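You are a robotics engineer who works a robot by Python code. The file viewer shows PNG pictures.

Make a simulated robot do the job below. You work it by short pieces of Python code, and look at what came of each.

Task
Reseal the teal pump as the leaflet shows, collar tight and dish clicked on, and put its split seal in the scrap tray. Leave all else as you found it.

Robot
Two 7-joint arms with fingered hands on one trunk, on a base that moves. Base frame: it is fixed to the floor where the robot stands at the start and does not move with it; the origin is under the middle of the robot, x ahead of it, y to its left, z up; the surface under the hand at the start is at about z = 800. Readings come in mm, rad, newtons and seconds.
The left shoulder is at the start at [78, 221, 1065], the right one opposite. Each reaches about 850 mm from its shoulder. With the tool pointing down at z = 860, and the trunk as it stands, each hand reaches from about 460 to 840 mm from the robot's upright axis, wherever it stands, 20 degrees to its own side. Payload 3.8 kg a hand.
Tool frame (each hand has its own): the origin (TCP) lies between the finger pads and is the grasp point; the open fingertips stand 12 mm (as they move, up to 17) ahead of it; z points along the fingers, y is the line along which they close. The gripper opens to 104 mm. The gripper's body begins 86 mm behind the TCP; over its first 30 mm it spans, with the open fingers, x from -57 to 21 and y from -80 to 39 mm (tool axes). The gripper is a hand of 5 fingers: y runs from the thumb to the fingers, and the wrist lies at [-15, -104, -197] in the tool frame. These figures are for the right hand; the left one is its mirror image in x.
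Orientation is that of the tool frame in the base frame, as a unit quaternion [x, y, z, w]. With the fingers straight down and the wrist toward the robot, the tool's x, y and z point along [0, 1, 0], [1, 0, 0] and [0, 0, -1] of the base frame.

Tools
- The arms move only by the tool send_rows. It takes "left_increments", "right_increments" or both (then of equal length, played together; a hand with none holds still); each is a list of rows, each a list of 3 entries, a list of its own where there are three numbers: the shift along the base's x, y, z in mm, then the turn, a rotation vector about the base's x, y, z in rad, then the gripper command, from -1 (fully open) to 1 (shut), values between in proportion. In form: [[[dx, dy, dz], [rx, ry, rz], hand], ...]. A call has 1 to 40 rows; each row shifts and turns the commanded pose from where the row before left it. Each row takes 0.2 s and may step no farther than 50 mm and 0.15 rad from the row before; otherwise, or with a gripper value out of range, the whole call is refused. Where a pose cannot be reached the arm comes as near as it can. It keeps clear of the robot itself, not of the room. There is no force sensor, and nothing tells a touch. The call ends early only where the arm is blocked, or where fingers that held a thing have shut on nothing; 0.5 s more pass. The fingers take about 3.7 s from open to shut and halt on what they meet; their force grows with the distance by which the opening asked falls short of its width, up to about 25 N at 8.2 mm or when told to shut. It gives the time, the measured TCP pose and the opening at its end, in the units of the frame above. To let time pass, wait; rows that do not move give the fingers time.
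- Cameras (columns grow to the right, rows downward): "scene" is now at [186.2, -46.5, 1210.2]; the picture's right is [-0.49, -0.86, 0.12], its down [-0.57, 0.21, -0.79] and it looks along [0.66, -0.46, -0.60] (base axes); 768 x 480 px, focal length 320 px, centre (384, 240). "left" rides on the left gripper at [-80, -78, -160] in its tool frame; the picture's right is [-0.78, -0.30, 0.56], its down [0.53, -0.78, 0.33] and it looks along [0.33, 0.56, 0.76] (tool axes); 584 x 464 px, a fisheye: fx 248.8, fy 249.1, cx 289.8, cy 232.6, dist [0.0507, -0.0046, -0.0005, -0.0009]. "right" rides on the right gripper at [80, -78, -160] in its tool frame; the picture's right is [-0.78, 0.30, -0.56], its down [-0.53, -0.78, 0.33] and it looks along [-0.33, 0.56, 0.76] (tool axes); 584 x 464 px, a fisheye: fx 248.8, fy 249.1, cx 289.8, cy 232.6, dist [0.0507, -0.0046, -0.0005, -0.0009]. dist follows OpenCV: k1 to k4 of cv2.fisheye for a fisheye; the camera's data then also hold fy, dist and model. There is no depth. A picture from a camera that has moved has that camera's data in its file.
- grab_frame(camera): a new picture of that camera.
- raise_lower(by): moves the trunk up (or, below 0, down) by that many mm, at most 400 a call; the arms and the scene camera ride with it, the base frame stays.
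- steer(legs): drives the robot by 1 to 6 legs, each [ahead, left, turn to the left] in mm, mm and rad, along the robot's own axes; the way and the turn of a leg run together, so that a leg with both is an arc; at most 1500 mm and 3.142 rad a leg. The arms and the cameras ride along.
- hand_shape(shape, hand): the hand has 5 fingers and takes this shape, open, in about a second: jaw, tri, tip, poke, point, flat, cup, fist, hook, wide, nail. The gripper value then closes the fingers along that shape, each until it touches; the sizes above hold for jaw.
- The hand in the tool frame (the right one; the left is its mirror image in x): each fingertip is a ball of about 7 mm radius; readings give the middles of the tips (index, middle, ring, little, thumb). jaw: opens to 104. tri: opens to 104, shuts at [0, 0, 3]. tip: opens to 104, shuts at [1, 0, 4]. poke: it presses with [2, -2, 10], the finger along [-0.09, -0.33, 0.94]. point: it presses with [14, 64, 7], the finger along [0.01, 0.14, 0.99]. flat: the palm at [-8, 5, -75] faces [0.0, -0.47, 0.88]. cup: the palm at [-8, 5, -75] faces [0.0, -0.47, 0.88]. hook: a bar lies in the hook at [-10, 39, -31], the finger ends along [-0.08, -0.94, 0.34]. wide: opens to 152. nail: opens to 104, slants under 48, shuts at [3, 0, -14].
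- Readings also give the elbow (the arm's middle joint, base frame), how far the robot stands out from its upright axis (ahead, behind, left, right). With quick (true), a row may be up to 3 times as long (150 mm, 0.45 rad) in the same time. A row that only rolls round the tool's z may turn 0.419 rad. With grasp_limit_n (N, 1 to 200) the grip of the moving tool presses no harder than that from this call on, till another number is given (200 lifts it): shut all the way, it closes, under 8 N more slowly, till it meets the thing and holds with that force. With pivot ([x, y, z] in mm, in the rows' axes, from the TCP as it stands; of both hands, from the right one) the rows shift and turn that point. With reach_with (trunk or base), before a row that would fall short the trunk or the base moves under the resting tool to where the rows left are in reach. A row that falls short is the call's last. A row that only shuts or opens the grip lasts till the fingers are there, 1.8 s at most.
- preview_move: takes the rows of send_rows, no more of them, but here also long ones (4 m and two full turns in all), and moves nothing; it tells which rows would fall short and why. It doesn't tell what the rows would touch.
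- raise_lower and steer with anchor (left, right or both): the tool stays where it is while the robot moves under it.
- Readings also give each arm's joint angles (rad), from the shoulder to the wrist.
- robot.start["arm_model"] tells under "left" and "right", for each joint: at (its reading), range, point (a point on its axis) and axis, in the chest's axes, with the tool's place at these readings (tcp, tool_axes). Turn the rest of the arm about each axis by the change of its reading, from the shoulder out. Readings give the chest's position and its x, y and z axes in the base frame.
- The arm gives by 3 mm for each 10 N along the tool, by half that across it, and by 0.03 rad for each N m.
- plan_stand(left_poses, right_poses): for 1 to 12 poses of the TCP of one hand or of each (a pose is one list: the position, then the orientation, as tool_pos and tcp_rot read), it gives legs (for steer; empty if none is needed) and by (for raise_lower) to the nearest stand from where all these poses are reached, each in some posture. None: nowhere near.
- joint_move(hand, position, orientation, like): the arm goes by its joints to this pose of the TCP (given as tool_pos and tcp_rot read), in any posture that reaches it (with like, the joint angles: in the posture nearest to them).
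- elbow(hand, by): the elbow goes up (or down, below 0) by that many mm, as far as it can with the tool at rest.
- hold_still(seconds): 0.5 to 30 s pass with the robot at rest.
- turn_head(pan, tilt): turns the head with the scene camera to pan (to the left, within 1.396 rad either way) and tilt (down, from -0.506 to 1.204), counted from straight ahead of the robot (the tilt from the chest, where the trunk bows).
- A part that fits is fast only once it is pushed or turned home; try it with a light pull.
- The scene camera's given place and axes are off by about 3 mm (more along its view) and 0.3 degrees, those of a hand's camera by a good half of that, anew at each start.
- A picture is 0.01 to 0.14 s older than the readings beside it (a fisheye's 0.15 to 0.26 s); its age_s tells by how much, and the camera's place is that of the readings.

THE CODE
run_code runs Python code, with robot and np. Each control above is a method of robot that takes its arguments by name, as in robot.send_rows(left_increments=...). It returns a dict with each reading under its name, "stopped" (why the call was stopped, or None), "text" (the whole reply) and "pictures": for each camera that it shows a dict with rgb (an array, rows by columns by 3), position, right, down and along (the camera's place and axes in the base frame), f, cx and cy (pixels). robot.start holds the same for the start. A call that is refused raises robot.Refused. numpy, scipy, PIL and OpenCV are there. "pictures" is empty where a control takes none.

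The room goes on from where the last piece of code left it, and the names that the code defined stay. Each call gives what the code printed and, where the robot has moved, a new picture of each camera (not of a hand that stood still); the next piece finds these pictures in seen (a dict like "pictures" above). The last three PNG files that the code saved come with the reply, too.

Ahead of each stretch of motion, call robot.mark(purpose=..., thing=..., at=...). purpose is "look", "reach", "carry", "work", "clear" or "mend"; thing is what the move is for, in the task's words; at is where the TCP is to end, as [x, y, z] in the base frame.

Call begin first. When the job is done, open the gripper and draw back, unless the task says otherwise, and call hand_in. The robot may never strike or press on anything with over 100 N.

Request:
begin()

```text
The code runs in /workdir/runs/start0.
time: 0.0
left_tool_pos: [490.0, -84.0, 1127.7]
left_tcp_rot: [0.707, 0.707, 0.0, 0.001]
left_gripper_width: 103.9
left_shape: jaw
left_fingertips: [[-6.4, 57.8, 3.1], [10.7, 59.2, 4.2], [28.1, 59.3, -0.3], [42.8, 56.7, -19.3], [0.4, -58.7, 1.9]]
left_joint angles: [2.049, 0.037, -1.03, 1.489, 1.07, -2.011, 1.223]
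left_elbow: [358.3, 206.1, 1150.5]
right_tool_pos: [430.9, -440.8, 1146.4]
right_tcp_rot: [0.707, 0.707, 0.001, -0.001]
right_gripper_width: 103.8
right_shape: jaw
right_fingertips: [[6.5, 58.2, 3.6], [-11.0, 58.9, 5.2], [-27.9, 60.0, -0.3], [-42.4, 57.2, -19.0], [0.6, -58.7, 1.5]]
right_joint angles: [1.419, 1.285, -0.14, 1.759, 1.384, -2.011, 0.244]
right_elbow: [169.7, -499.6, 1058.3]
trunk travel left (down, up): [-152.0, 304.0]
robot x, y, heading: [0.4, -6.1, 0.001]
stands out: [566.0, 316.0, 301.0, 567.0]
chest position: [39.8, 0.5, 1073.4]
chest axes: [[0.9708, 0.0, -0.2398], [0.0, 1.0, 0.0001], [0.2398, -0.0001, 0.9708]]
head pan, tilt: [-0.527, 0.438]
at 0 s; pictures: scene, right, left
```

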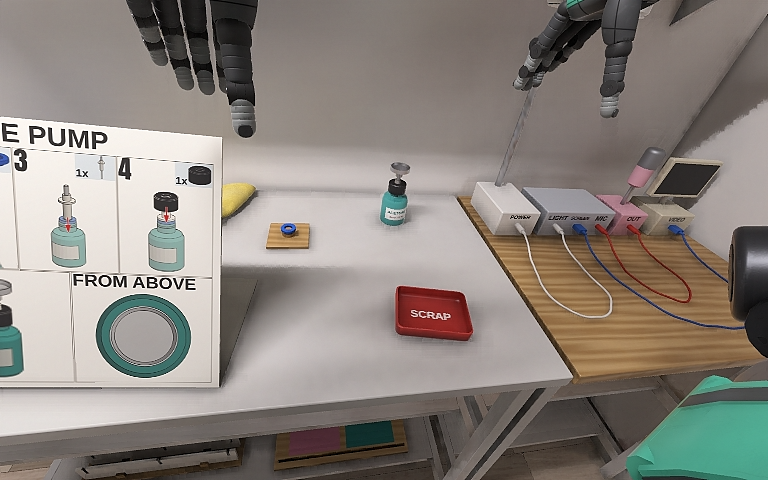

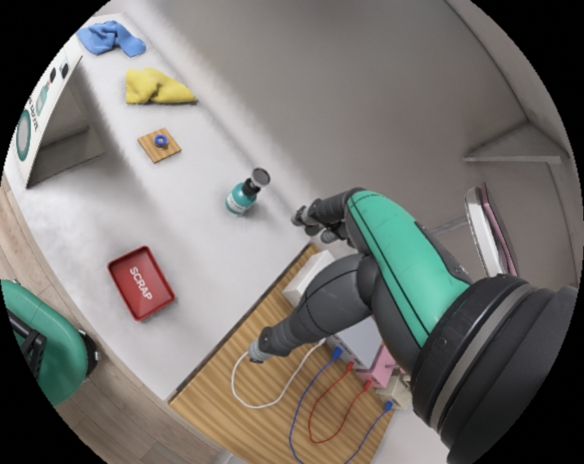

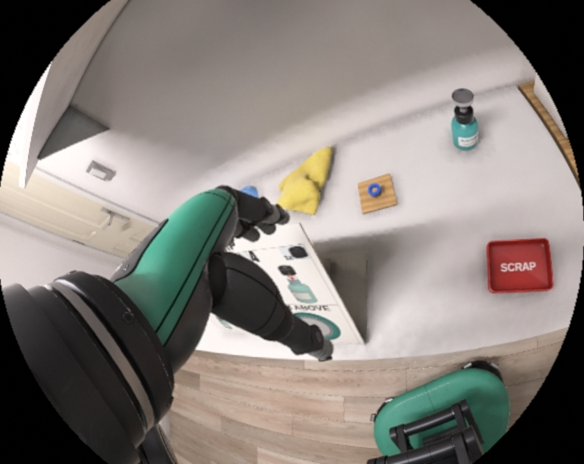

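```python
from PIL import Image
import cv2
print(robot.start.keys())
print(robot.start['arm_model'])
for k,v in robot.start['pictures'].items():
    print(k,{a:b for a,b in v.items() if a!='rgb'})
P0=robot.start['pictures']
def save(p,name,box=None,s=1):
    im=Image.fromarray(p['rgb'] if isinstance(p,dict) else p)
    if box: im=im.crop(box)
    if s!=1: im=im.resize((int(im.width*s),int(im.height*s)),Image.LANCZOS)
    im.save(name)
save(P0['scene'],'s0.png',(250,140,490,350),5)
robot.mark(purpose='look',thing='leaflet',at=robot.start['left_tool_pos'])
r=robot.turn_head(pan=0.2,tilt=0.35)
print(r['text'])
p1=r['pictures'].get('scene') or robot.grab_frame(camera='scene')['pictures']['scene']
save(p1,'s1.png',None,2)
```

```text
dict_keys(['stopped', 'text', 'time', 'left_tool_pos', 'left_tcp_rot', 'left_gripper_width', 'left_shape', 'left_fingertips', 'left_joint angles', 'left_elbow', 'right_tool_pos', 'right_tcp_rot', 'right_gripper_width', 'right_shape', 'right_fingertips', 'right_joint angles', 'right_elbow', 'trunk travel left (down, up)', 'robot x, y, heading', 'stands out', 'chest position', 'chest axes', 'head pan, tilt', 'pictures', 'arm_model'])
{'left': {'at': [2.04814, 0.037, -1.03062, 1.48894, 1.06989, -2.0101, 1.22348], 'range': [[-1.15192, 2.96706], [-0.40143, 2.56563], [-2.56563, 2.56563], [0.03491, 2.51327], [-2.86234, 2.86234], [-2.00713, 2.00713], [-3.00197, 3.00197]], 'point': [[39.6, 152.2, 0.2], [39.6, 221.2, 0.2], [117.4, 224.5, 40.4], [292.6, 206.7, 148.3], [305.1, 120.6, 213.9], [275.0, -69.3, 327.1], [317.7, -69.2, 292.4]], 'axis': [[0.0, -1.0, 0.0001], [-0.4597, 0.0001, 0.8881], [-0.8874, -0.037, -0.4594], [0.4111, -0.5141, -0.7528], [0.135, 0.851, -0.5075], [-0.5933, -0.3407, -0.7293], [-0.7756, -0.0003, 0.6312]], 'slides': [False, False, False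, False, False, False, False], 'tcp': [423.7, -84.2, 160.6], 'tool_axes': [[-0.0005, 1.0, -0.0001], [0.9709, 0.0005, 0.2396], [0.2396, 0.0, -0.9709]]}, 'right': {'at': [1.4193, 1.28369, -0.14032, 1.75912, 1.38492, -2.0101, 0.24382], 'range': [[-1.15192, 2.96706], [-0.40143, 2.56563], [-2.56563, 2.56563], [0.03491, 2.51327], [-2.86234, 2.86234], [-2.00713, 2.00713], [-3.00197, 3.00197]], 'point': [[39.6, -151.9, 0.2], [39.6, -221.0, 0.2], [64.1, -305.0, -3.5], [129.7, -499.9, 16.2], [162.9, -504.6, 119.9], [213.0, -455.8, 331.7], [255.6, -455.8, 297.0]], 'axis': [[0.0, -1.0, 0.0001], [-0.1505, -0.0001, -0.9886], [0.2799, -0.9591, -0.0425], [-0.9178, -0.2803, 0.2814], [0.2244, 0.2186, 0.9497], [0.1524, -0.9704, 0.1874], [0.7757, 0.0, -0.6311]], 'slides': [False, False, False, False, False, False, False], 'tcp': [361.7, -440.8, 165.3], 'tool_axes': [[-0.0001, 1.0, -0.0001], [0.9708, 0.0001, 0.2398], [0.2398, -0.0001, -0.9708]]}}
scene {'position': array([ 186.2,  -46.5, 1210.2]), 'right': array([-0.4888, -0.864 ,  0.1206]), 'down': array([-0.5734,  0.214 , -0.7908]), 'along': array([ 0.6575, -0.4557, -0.6001]), 'f': 319.6, 'cx': 384.0, 'cy': 240.0, 'age_s': 0.044}
right {'position': array([ 355. , -361.1, 1308.3]), 'right': array([ 0.2962, -0.776 ,  0.5568]), 'down': array([-0.7772, -0.5347, -0.3317]), 'along': array([ 0.5551, -0.3345, -0.7616]), 'f': 248.8, 'cx': 289.8, 'cy': 232.6, 'fy': 249.1, 'dist': array([ 0.0507, -0.0046, -0.0005, -0.0009]), 'model': 'fisheye', 'age_s': 0.182}
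left {'position': array([ 412.1, -164.1, 1289.3]), 'right': array([-0.2978, -0.7751, -0.5572]), 'down': array([-0.7768,  0.5359, -0.3304]), 'along': array([ 0.5548,  0.3346, -0.7617]), 'f': 248.8, 'cx': 289.8, 'cy': 232.6, 'fy': 249.1, 'dist': array([ 0.0507, -0.0046, -0.0005, -0.0009]), 'model': 'fisheye', 'age_s': 0.231}
time: 1.5
left_tool_pos: [490.0, -84.0, 1127.7]
left_tcp_rot: [0.707, 0.707, 0.0, 0.001]
left_gripper_width: 103.9
left_shape: jaw
left_fingertips: [[-6.4, 57.8, 3.1], [10.7, 59.2, 4.2], [28.1, 59.3, -0.3], [42.8, 56.7, -19.3], [0.4, -58.7, 1.9]]
left_joint angles: [2.049, 0.037, -1.03, 1.489, 1.07, -2.011, 1.223]
left_elbow: [358.3, 206.1, 1150.5]
right_tool_pos: [430.8, -440.8, 1146.4]
right_tcp_rot: [0.707, 0.707, 0.001, -0.001]
right_gripper_width: 103.8
right_shape: jaw
right_fingertips: [[6.5, 58.2, 3.6], [-11.0, 58.9, 5.2], [-27.9, 60.0, -0.3], [-42.4, 57.2, -19.0], [0.6, -58.7, 1.5]]
right_joint angles: [1.419, 1.285, -0.14, 1.759, 1.384, -2.011, 0.244]
right_elbow: [169.7, -499.6, 1058.3]
trunk travel left (down, up): [-152.0, 304.0]
robot x, y, heading: [0.4, -6.1, 0.001]
stands out: [566.0, 316.0, 301.0, 567.0]
chest position: [39.8, 0.4, 1073.4]
chest axes: [[0.9708, 0.0, -0.2398], [0.0, 1.0, 0.0001], [0.2398, -0.0001, 0.9708]]
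head pan, tilt: [0.201, 0.349]
at 1 s; pictures: scene, s0.png, s1.png
```

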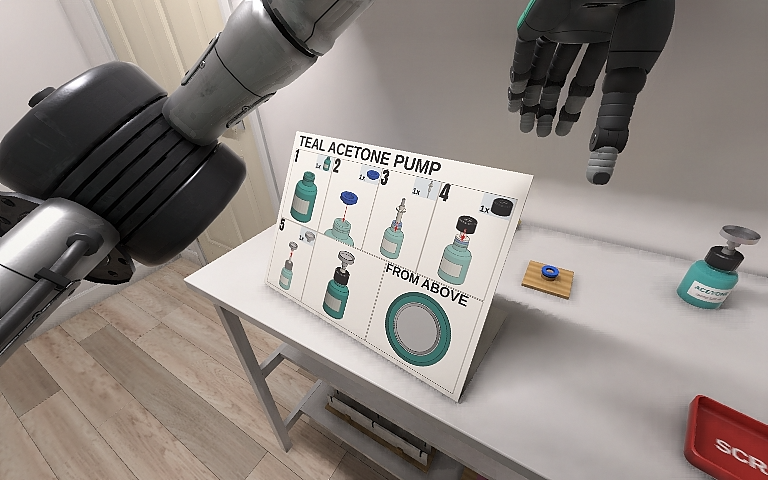

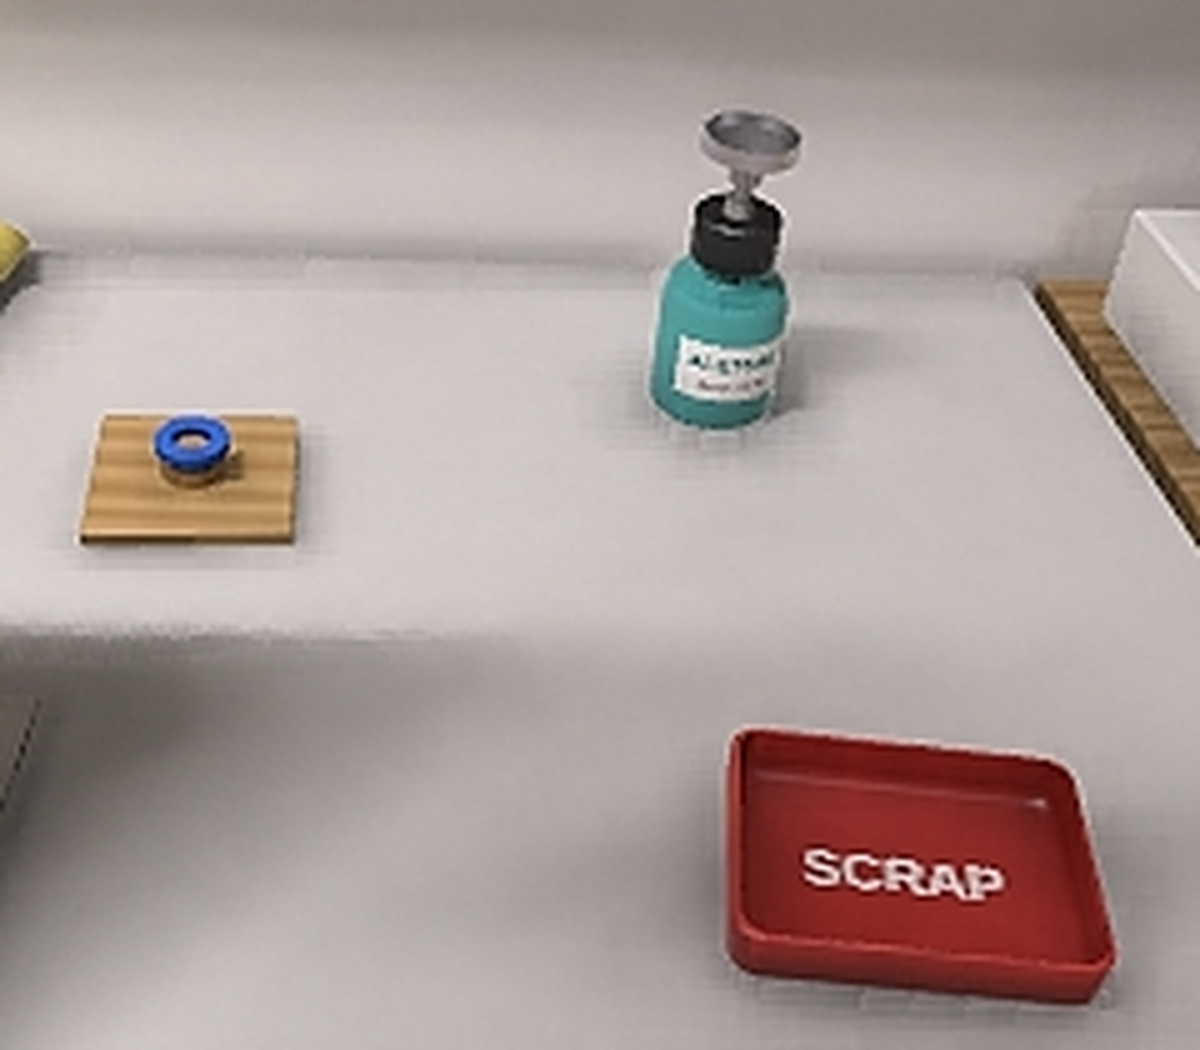

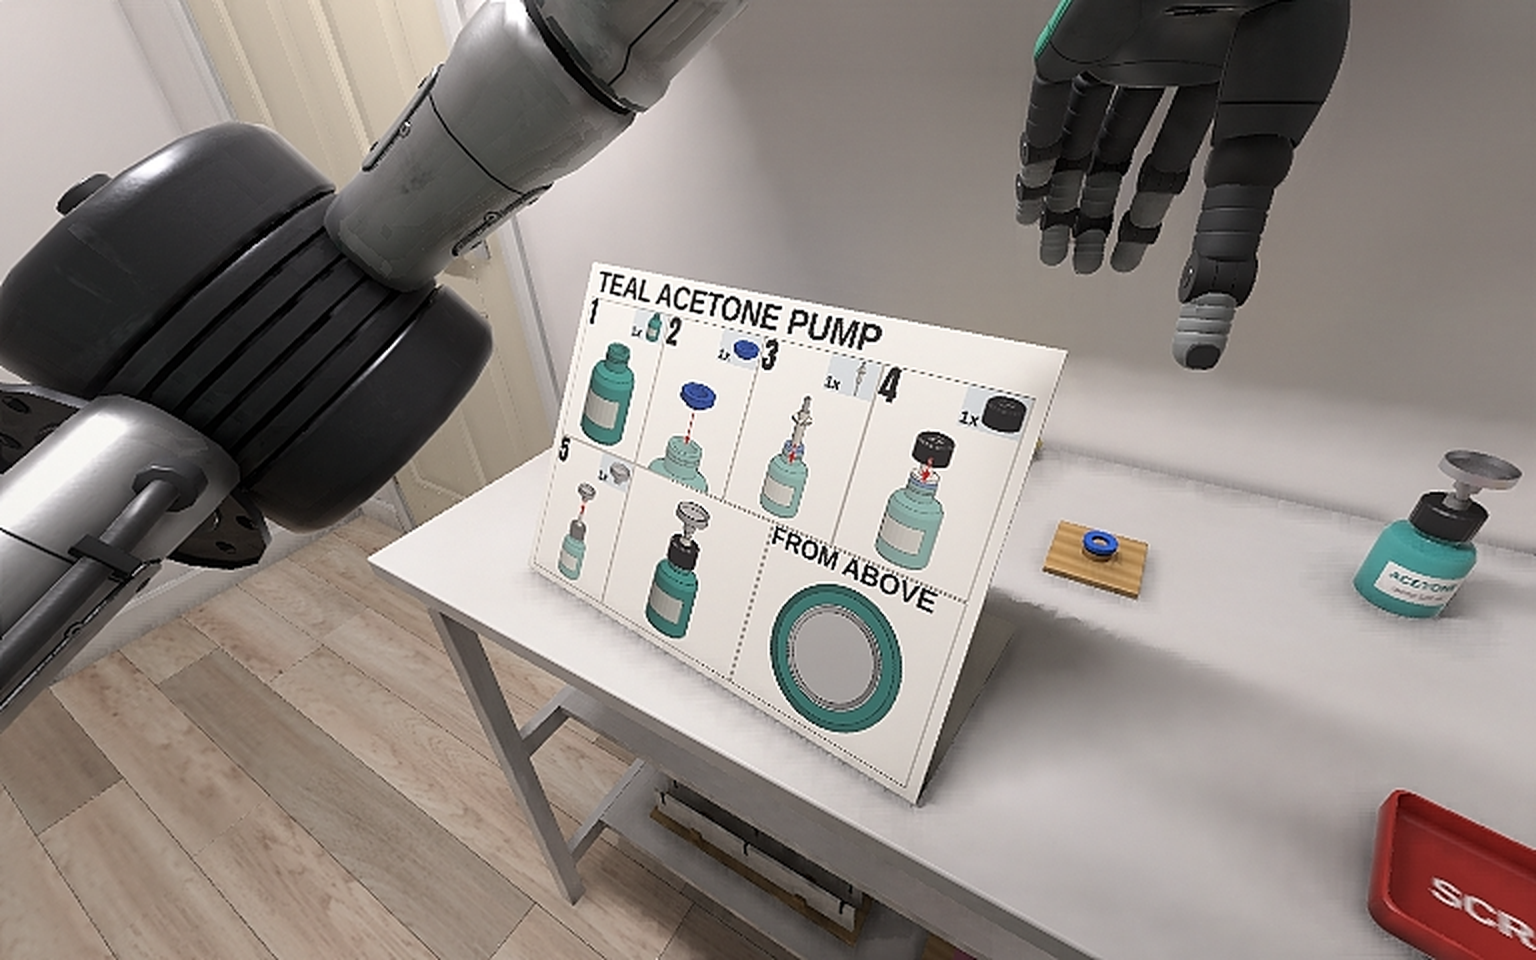

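```python
print({a:b for a,b in p1.items() if a!='rgb'})
src=np.float32([[297,131],[534,175],[459,402],[264.5,283]])
W,H=1600,1150
M=cv2.getPerspectiveTransform(src,np.float32([[0,0],[W,0],[W,H],[0,H]]))
save(cv2.warpPerspective(p1['rgb'],M,(W,H),flags=cv2.INTER_CUBIC),'leaf.png')
save(P0['scene'],'s0.png',(0,140,230,300),7)
save(p1,'s1.png',(660,210,768,320),10)
```

```text
{'position': array([ 199.5,   18.5, 1215.4]), 'right': array([ 0.194 , -0.9798, -0.0481]), 'down': array([-0.5513, -0.0684, -0.8315]), 'along': array([ 0.8114,  0.1878, -0.5535]), 'f': 319.6, 'cx': 384.0, 'cy': 240.0, 'age_s': 0.027}
at 1 s; pictures: leaf.png, s0.png, s1.png
```

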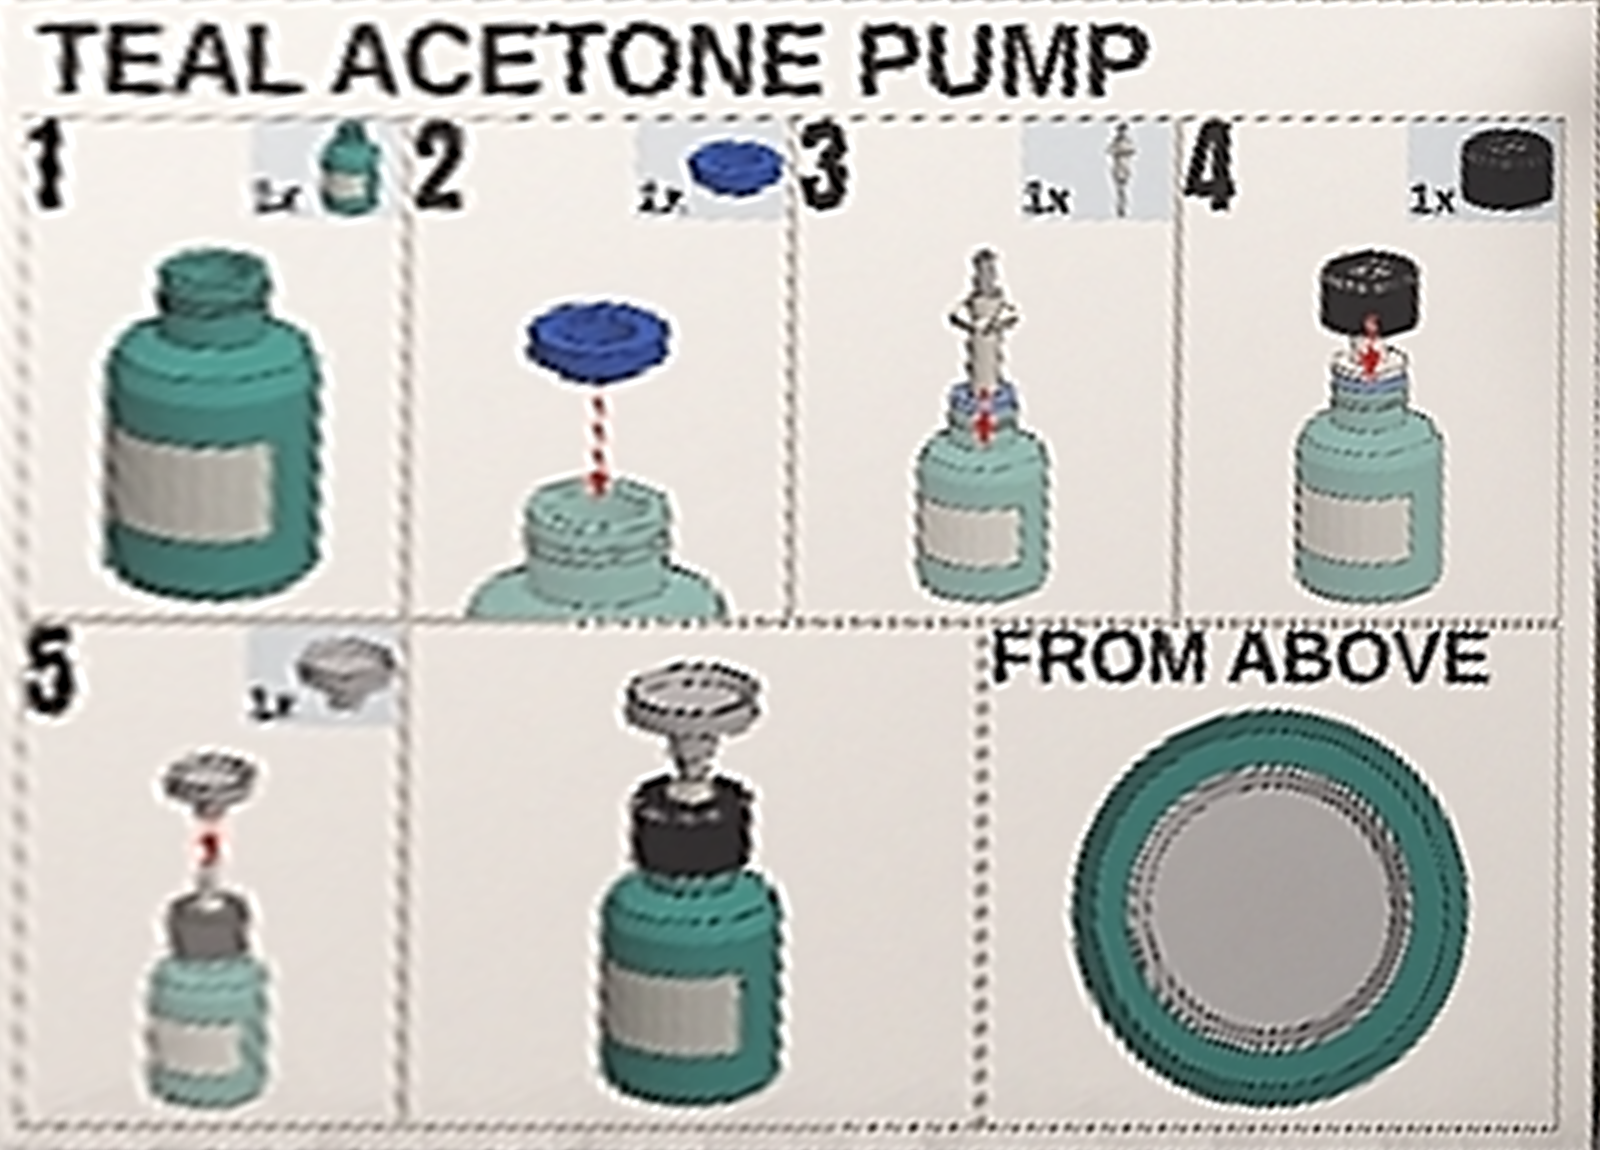

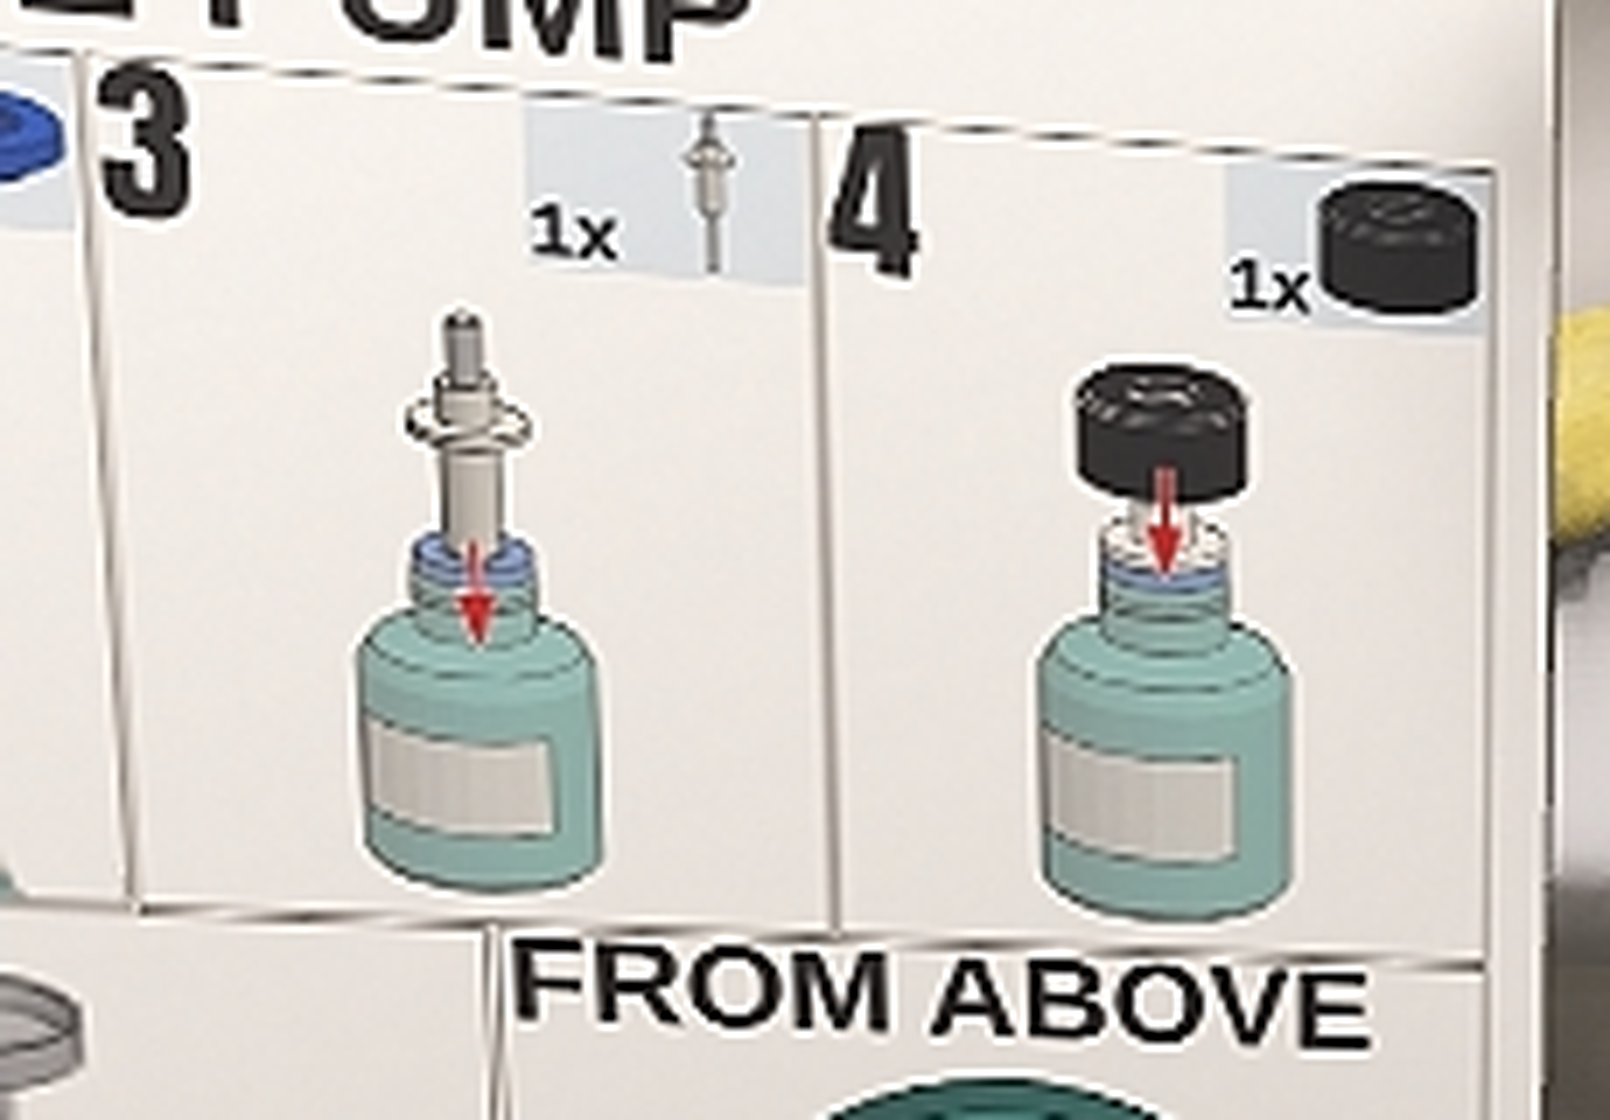

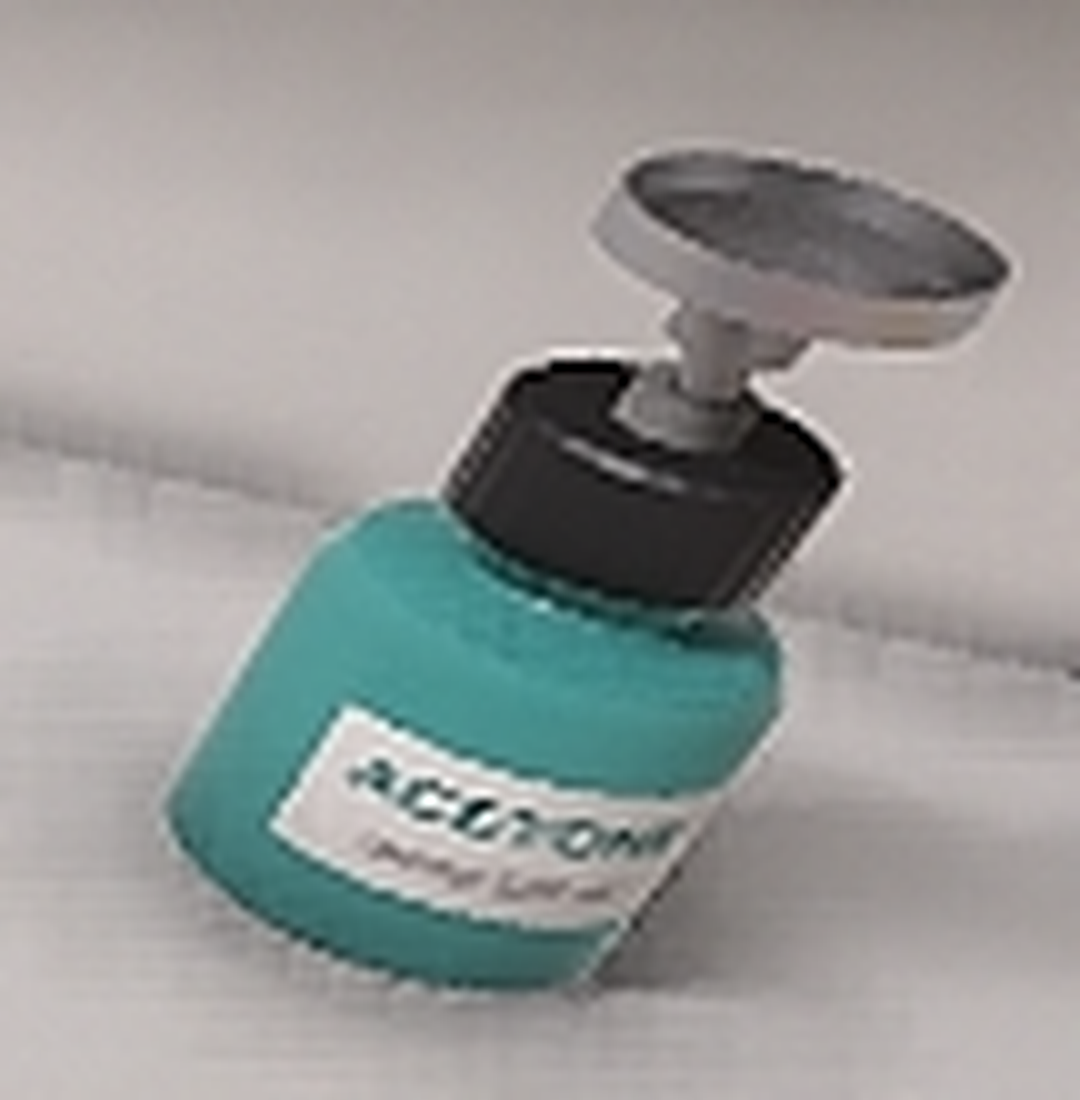

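```python
from scipy.spatial.transform import Rotation as Rot
from scipy.optimize import least_squares
np.set_printoptions(precision=2,suppress=True,linewidth=160)
def camR(p):
    R=np.array([p['right'],p['down'],p['along']]).T
    u,_,vt=np.linalg.svd(R); return u@vt
def proj(p,X):
    X=np.atleast_2d(X).astype(float); c=(X-p['position'])@camR(p)
    if p.get('model')=='fisheye':
        rr=np.hypot(c[:,0],c[:,1]); th=np.arctan2(rr,c[:,2]); k=p['dist']
        td=th*(1+k[0]*th**2+k[1]*th**4+k[2]*th**6+k[3]*th**8); s=td/np.maximum(rr,1e-9)
        return np.c_[p['cx']+p['f']*c[:,0]*s,p['cy']+p['fy']*c[:,1]*s]
    return np.c_[p['cx']+p['f']*c[:,0]/c[:,2],p['cy']+p['f']*c[:,1]/c[:,2]]
def ray(p,u,v):
    if p.get('model')=='fisheye':
        x=(u-p['cx'])/p['f']; y=(v-p['cy'])/p['fy']; td=np.hypot(x,y); th=td; k=p['dist']
        for i in range(30): th=td/(1+k[0]*th**2+k[1]*th**4+k[2]*th**6+k[3]*th**8)
        d=np.array([x/td*np.sin(th),y/td*np.sin(th),np.cos(th)])
    else: d=np.array([(u-p['cx'])/p['f'],(v-p['cy'])/p['f'],1])
    d=camR(p)@d; return d/np.linalg.norm(d)
def onz(p,u,v,z):
    d=ray(p,u,v); return p['position']+d*(z-p['position'][2])/d[2]
def tri(obs):
    A=np.zeros((3,3));b=np.zeros(3)
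    for p,u,v in obs:
        d=ray(p,u,v);M=np.eye(3)-np.outer(d,d);A+=M;b+=M@p['position']
    X=np.linalg.solve(A,b)
    return X,[ (proj(p,X)[0]-[u,v]).round(1).tolist() for p,u,v in obs]
S0,R0,L0=P0['scene'],P0['right'],P0['left']
def tile(items,name,size=600):
    ims=[]
    for p,c,h in items:
        im=Image.fromarray(p['rgb']).crop((int(c[0]-h),int(c[1]-h),int(c[0]+h),int(c[1]+h))).resize((size,size),Image.BICUBIC); ims.append(np.array(im))
    Image.fromarray(np.hstack(ims)).save(name)
print('dish',tri([(S0,400.4,166.5),(p1,741.7,232.6),(R0,261,177),(L0,463,96)]))
print('seal',tri([(S0,288.4,227.7),(p1,550,270.7),(R0,161,140.5),(L0,375.7,189.5)]))
print('pad corner',tri([(S0,266,248.7),(p1,522,285),(R0,154,164),(L0,362.5,214.5)]))
print('table corner',tri([(S0,571,377),(R0,166,401)]))
for n,uv in dict(tc=(571,377),tf=(0,437),tb=(455,196),tb2=(260,191),leafc=(220,387),leafb=(258,280),tray1=(396,334),tray2=(470,341)).items(): print(n,onz(S0,*uv,800))
print(tri([(S0,222,137),(p1,534,175),(L0,300,222)]))
tile([(R0,(247,192),36),(L0,(464,120),36)],'a.png',720)
tile([(R0,(160,145),24),(L0,(377,192),24),(p1,(548,278),24)],'b.png',576)
```

```text
dish (array([ 705.32, -422.49,  930.15]), [[1.1, -0.1], [0.4, -0.2], [0.1, 0.1], [-1.5, 0.6]])
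seal (array([ 722.81, -182.4 ,  814.65]), [[1.2, 0.5], [0.8, -0.0], [0.2, 0.1], [-1.7, 0.4]])
pad corner (array([ 730.61, -147.13,  747.27]), [[7.8, 6.5], [1.6, 7.3], [-5.5, -16.3], [5.9, -5.9]])
table corner (array([ 246.31, -474.35,  784.09]), [[1.4, 0.5], [-0.1, -0.9]])
tc [ 245.56 -457.18  800.  ]
tf [482.86 191.27 800.  ]
tb [ 740.76 -644.59  800.  ]
tb2 [ 915.93 -166.13  800.  ]
leafc [443.97 -12.06 800.  ]
leafb [613.89 -95.   800.  ]
tray1 [ 419.24 -257.11  800.  ]
tray2 [ 359.17 -357.87  800.  ]
(array([ 583.7 ,  -79.44, 1061.13]), [[1.4, 0.7], [0.1, 0.1], [-1.5, 0.1]])
at 1 s; pictures: a.png, b.png
```

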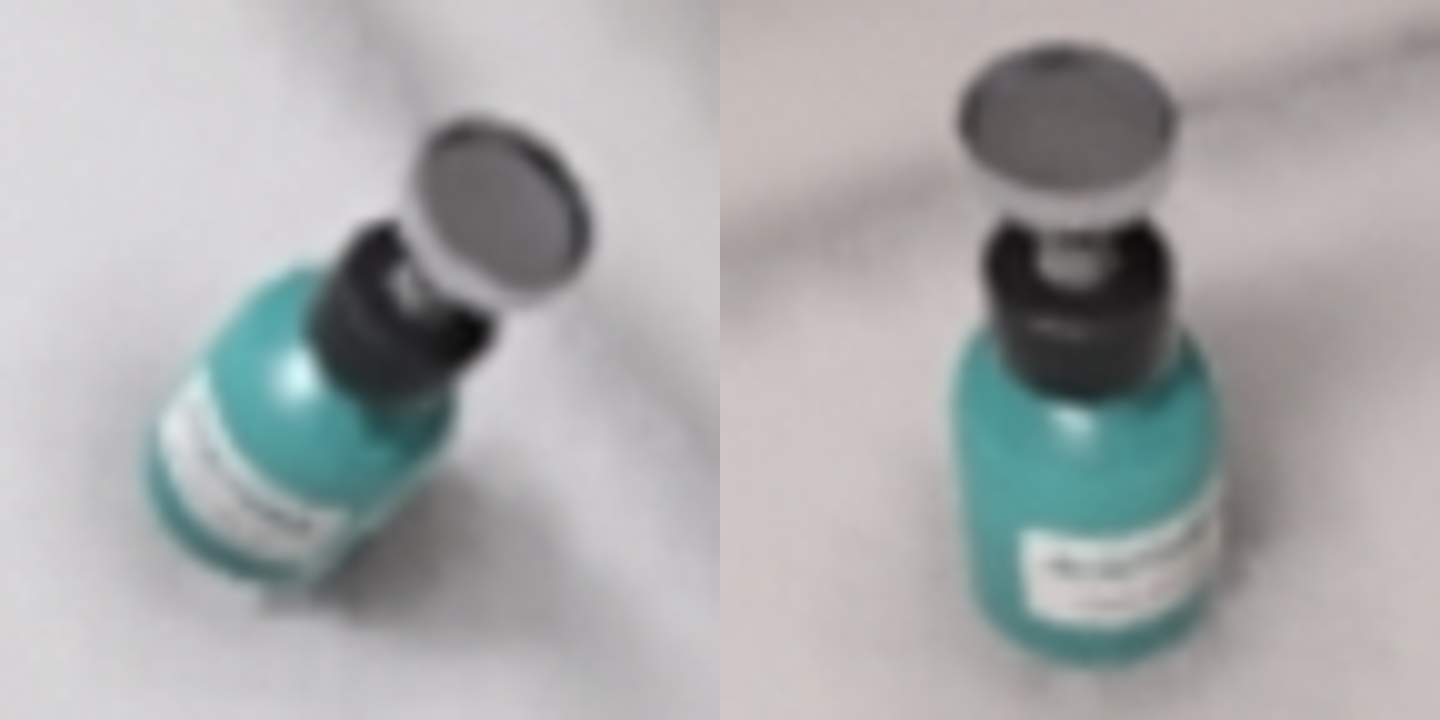

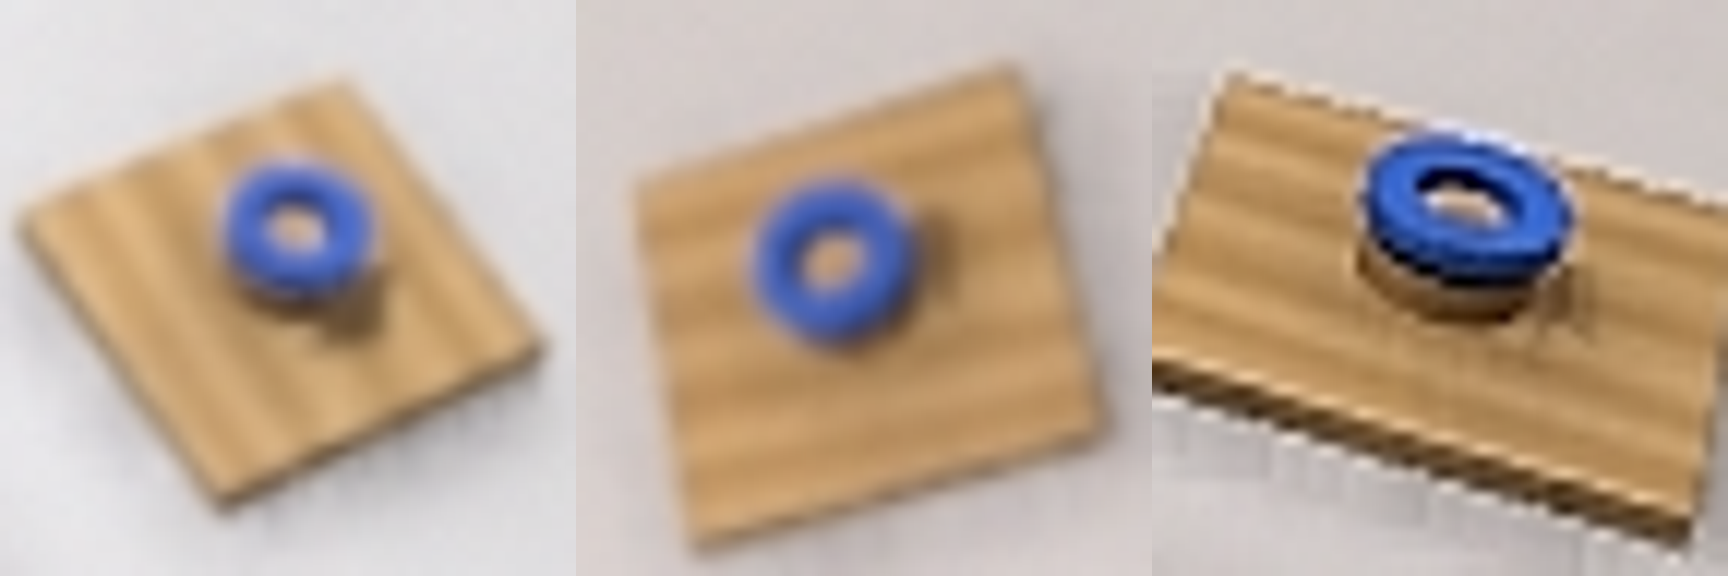

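```python
def T_(c,h,size,x,y): return (int(c[0]-h)+x*2*h/size, int(c[1]-h)+y*2*h/size)
# pad corners (top face)
for nm,s,pp,rr,ll in [('FL',(250+82/5,140+536/5),None,(20,215),(695-576,550)),('FR',(250+293/5,140+537/5),(1692-1152,520),(220,498),(1108-576,425)),('BL',(250+104/5,140+414/5),(1230-1152,72),(345,70),(635-576,182)),('BR',(250+300/5,140+417/5),None,(545,345),(1018-576,62))]:
    obs=[(S0,*s),(R0,*T_((160,145),24,576,*rr)),(L0,*T_((377,192),24,576,*ll))]
    if pp: obs.append((p1,*T_((548,278),24,576,*pp)))
    print(nm,tri(obs))
print('leaf foot',tri([(S0,220,387.5),(p1,459.5,402.5),(L0,364,346),(R0,27,189)]))
for z in (100,200,300):
    print(z,[onz(L0,*uv,z)[:2] for uv in [(385,403),(430,382),(480,364),(509,400),(373,430)]],[onz(R0,*uv,z)[:2] for uv in [(10,280),(50,305),(97,350),(70,398)]])
save(L0,'a.png',(340,330,540,464),5); save(R0,'b.png',(0,260,200,464),4); save(S0,'c.png',(0,340,768,480),2)
```

```text
FL (array([ 698.45, -130.43,  798.38]), [[0.7, -0.0], [-0.1, 0.4], [-0.8, -0.1]])
FR (array([ 670.94, -205.25,  798.35]), [[0.6, -0.5], [0.3, 0.7], [-1.1, 0.8], [0.0, -0.2]])
BL (array([ 774.61, -158.02,  799.86]), [[0.7, 0.0], [0.2, 0.7], [-1.1, 0.6], [0.2, -0.5]])
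BR (array([ 744.22, -233.49,  801.7 ]), [[0.4, -0.3], [0.3, 0.3], [-0.7, 0.6]])
leaf foot (array([445.33, -12.5 , 796.33]), [[0.8, -0.1], [-1.7, -1.0], [1.3, -1.4], [-1.3, 0.2]])
100 [array([199.45, 220.91]), array([211.58,  -2.31]), array([ 182.98, -226.28]), array([ -24.78, -277.32]), array([ 91.49, 322.55])] [array([200.09, 238.88]), array([225.04,  12.65]), array([ 172.2 , -261.02]), array([ -80.5 , -238.87])]
200 [array([217.33, 188.54]), array([228.44, -15.91]), array([ 202.24, -221.05]), array([  11.95, -267.8 ]), array([118.45, 281.63])] [array([212.91, 189.22]), array([235.79, -18.28]), array([ 187.33, -269.3 ]), array([ -44.45, -248.99])]
300 [array([235.21, 156.16]), array([245.3 , -29.52]), array([ 221.51, -215.82]), array([  48.69, -258.28]), array([145.41, 240.71])] [array([225.73, 139.57]), array([246.55, -49.21]), array([ 202.46, -277.58]), array([  -8.41, -259.1 ])]
at 1 s; pictures: a.png, b.png, c.png
```

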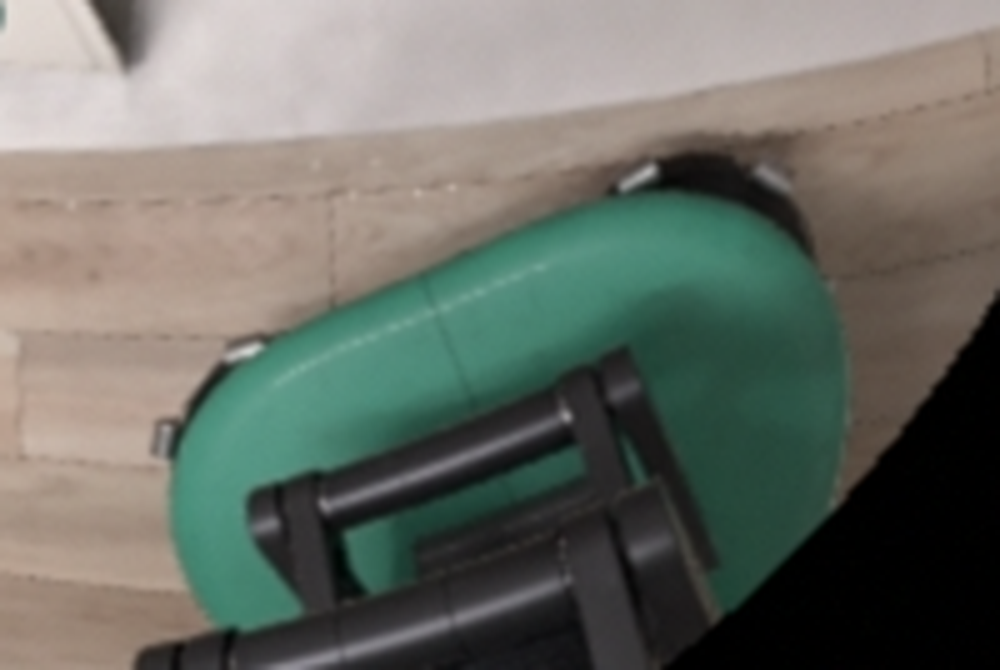

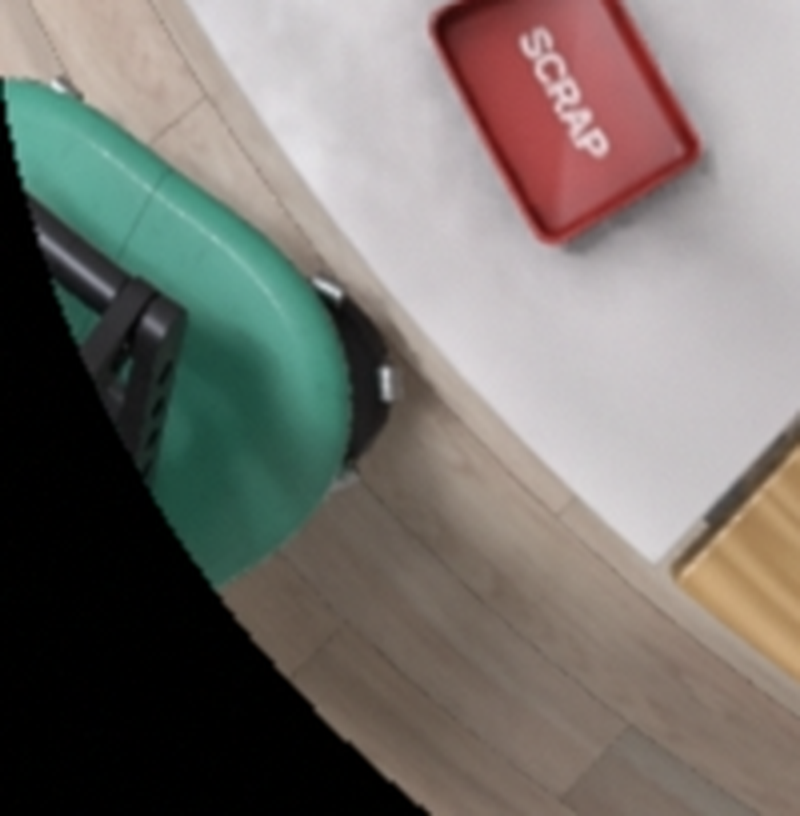

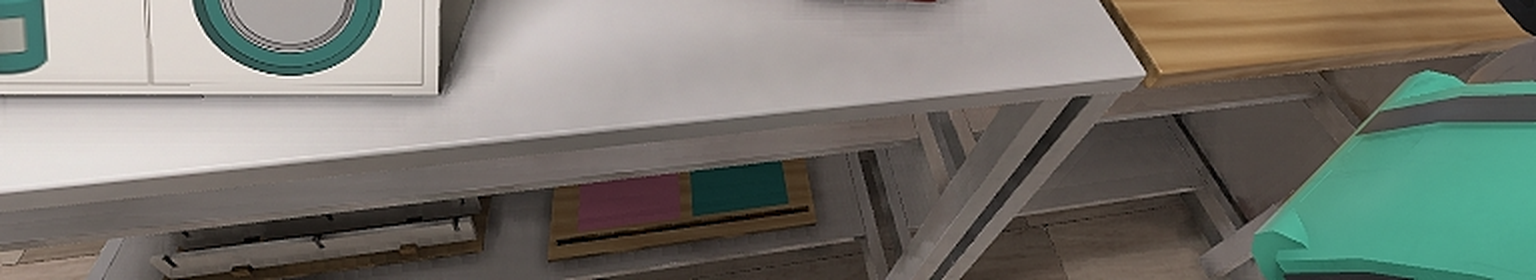

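```python
AM=robot.start['arm_model']
HD=-0.351
U=np.array([np.cos(HD),np.sin(HD),0]);V=np.array([-np.sin(HD),np.cos(HD),0]);Z=np.array([0,0,1.])
def uv(X): X=np.array(X,float); return np.array([X@U,X@V,X[2]])
def W(u,v,z): return u*U+v*V+z*Z
def fk(h,q):
    m=AM[h]; R=np.eye(3); t=np.zeros(3); pts=[]
    for i in range(7):
        a=np.array(m['axis'][i]);a/=np.linalg.norm(a);p=np.array(m['point'][i])
        pts.append(R@p+t)
        Ri=cv2.Rodrigues(a*(q[i]-m['at'][i]))[0]
        t=R@(p-Ri@p)+t; R=R@Ri
    return R@np.array(m['tcp'])+t, R@np.array(m['tool_axes']).T, np.array(pts)
def ik(h,X,Rt,chest,q0=None,w=0.5):
    cp,cR=chest; x=cR.T@(np.array(X)-cp); Rr=cR.T@Rt
    rg=np.array(AM[h]['range']); q0=np.clip(AM[h]['at'] if q0 is None else q0,rg[:,0]+.02,rg[:,1]-.02)
    def f(q):
        p,R,_=fk(h,q); return np.r_[p-x,200*Rot.from_matrix(R@Rr.T).as_rotvec(),w*(q-q0)]
    s=least_squares(f,q0,bounds=(rg[:,0]+.01,rg[:,1]-.01),max_nfev=60)
    return s.x,np.linalg.norm(s.fun[:6]),fk(h,s.x)[2]@cR.T+cp
def Rz(a): return Rot.from_rotvec([0,0,a]).as_matrix()
RD=np.array([[0,1,0],[1,0,0],[0,0,-1.]]).T
def down(yaw): return Rz(HD+np.radians(yaw))@RD   # yaw of tool y in table frame
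def side(az,tilt):  # left hand, index up, approach azimuth az in the table frame
    a=np.radians(az)+HD;t=np.radians(tilt)
    z=np.array([np.cos(a)*np.cos(t),np.sin(a)*np.cos(t),-np.sin(t)]); y=np.array([-np.sin(a),np.cos(a),0]); return np.array([np.cross(y,z),y,z]).T
def Q(R): return Rot.from_matrix(R).as_quat().tolist()
B=np.array([705.3,-422.5,795]); print(uv(B),uv([723,-182,815]))
for n,px in dict(tc=(571,377),tf=(0,437),tb=(455,196),tb2=(260,191),leafc=(220,387),leafb=(258,280),tray1=(396,334),tray2=(470,341)).items(): print(n,uv(onz(S0,*px,795)))
print('leaf top',uv([583.7,-79.4,1061]))
def pose(X,R): return list(map(float,X))+Q(R)
for ys in [(0,60),(0,60,90),(0,60,120),(-30,30,90)]:
    r=robot.plan_stand(left_poses=[pose(B+45*Z,side(-80,25)),pose(B+100*Z,down(-40)),pose([723,-182,815],down(-10))],right_poses=[pose(B+90*Z,down(y)) for y in ys]+[pose(B+230*Z,down(40))])
    print(ys,r['text'])
```

```text
[ 807.57 -154.23  795.  ] [741.5   77.69 815.  ]
tc [ 390.18 -349.32  795.  ]
tf [390.06 349.6  795.  ]
tb [ 926.08 -355.11  795.  ]
tb2 [926.06 160.62 795.  ]
leafc [423.86 142.8  795.  ]
leafb [614.22 123.1  795.  ]
tray1 [485.63 -98.72 795.  ]
tray2 [ 463.61 -215.4   795.  ]
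leaf top [ 575.41  126.14 1061.  ]
(0, 60) legs: [[150.0, -150.0, 0.0], [0.0, 0.0, -0.262]]
by: 0.0
(0, 60, 90) legs: [[150.0, -150.0, 0.0], [0.0, 0.0, -0.262]]
by: 0.0
(0, 60, 120) legs: [[150.0, -150.0, 0.0], [0.0, 0.0, -0.262]]
by: 0.0
(-30, 30, 90) legs: [[150.0, -150.0, 0.0], [0.0, 0.0, -0.262]]
by: 0.0
at 1 s; pictures: scene
```

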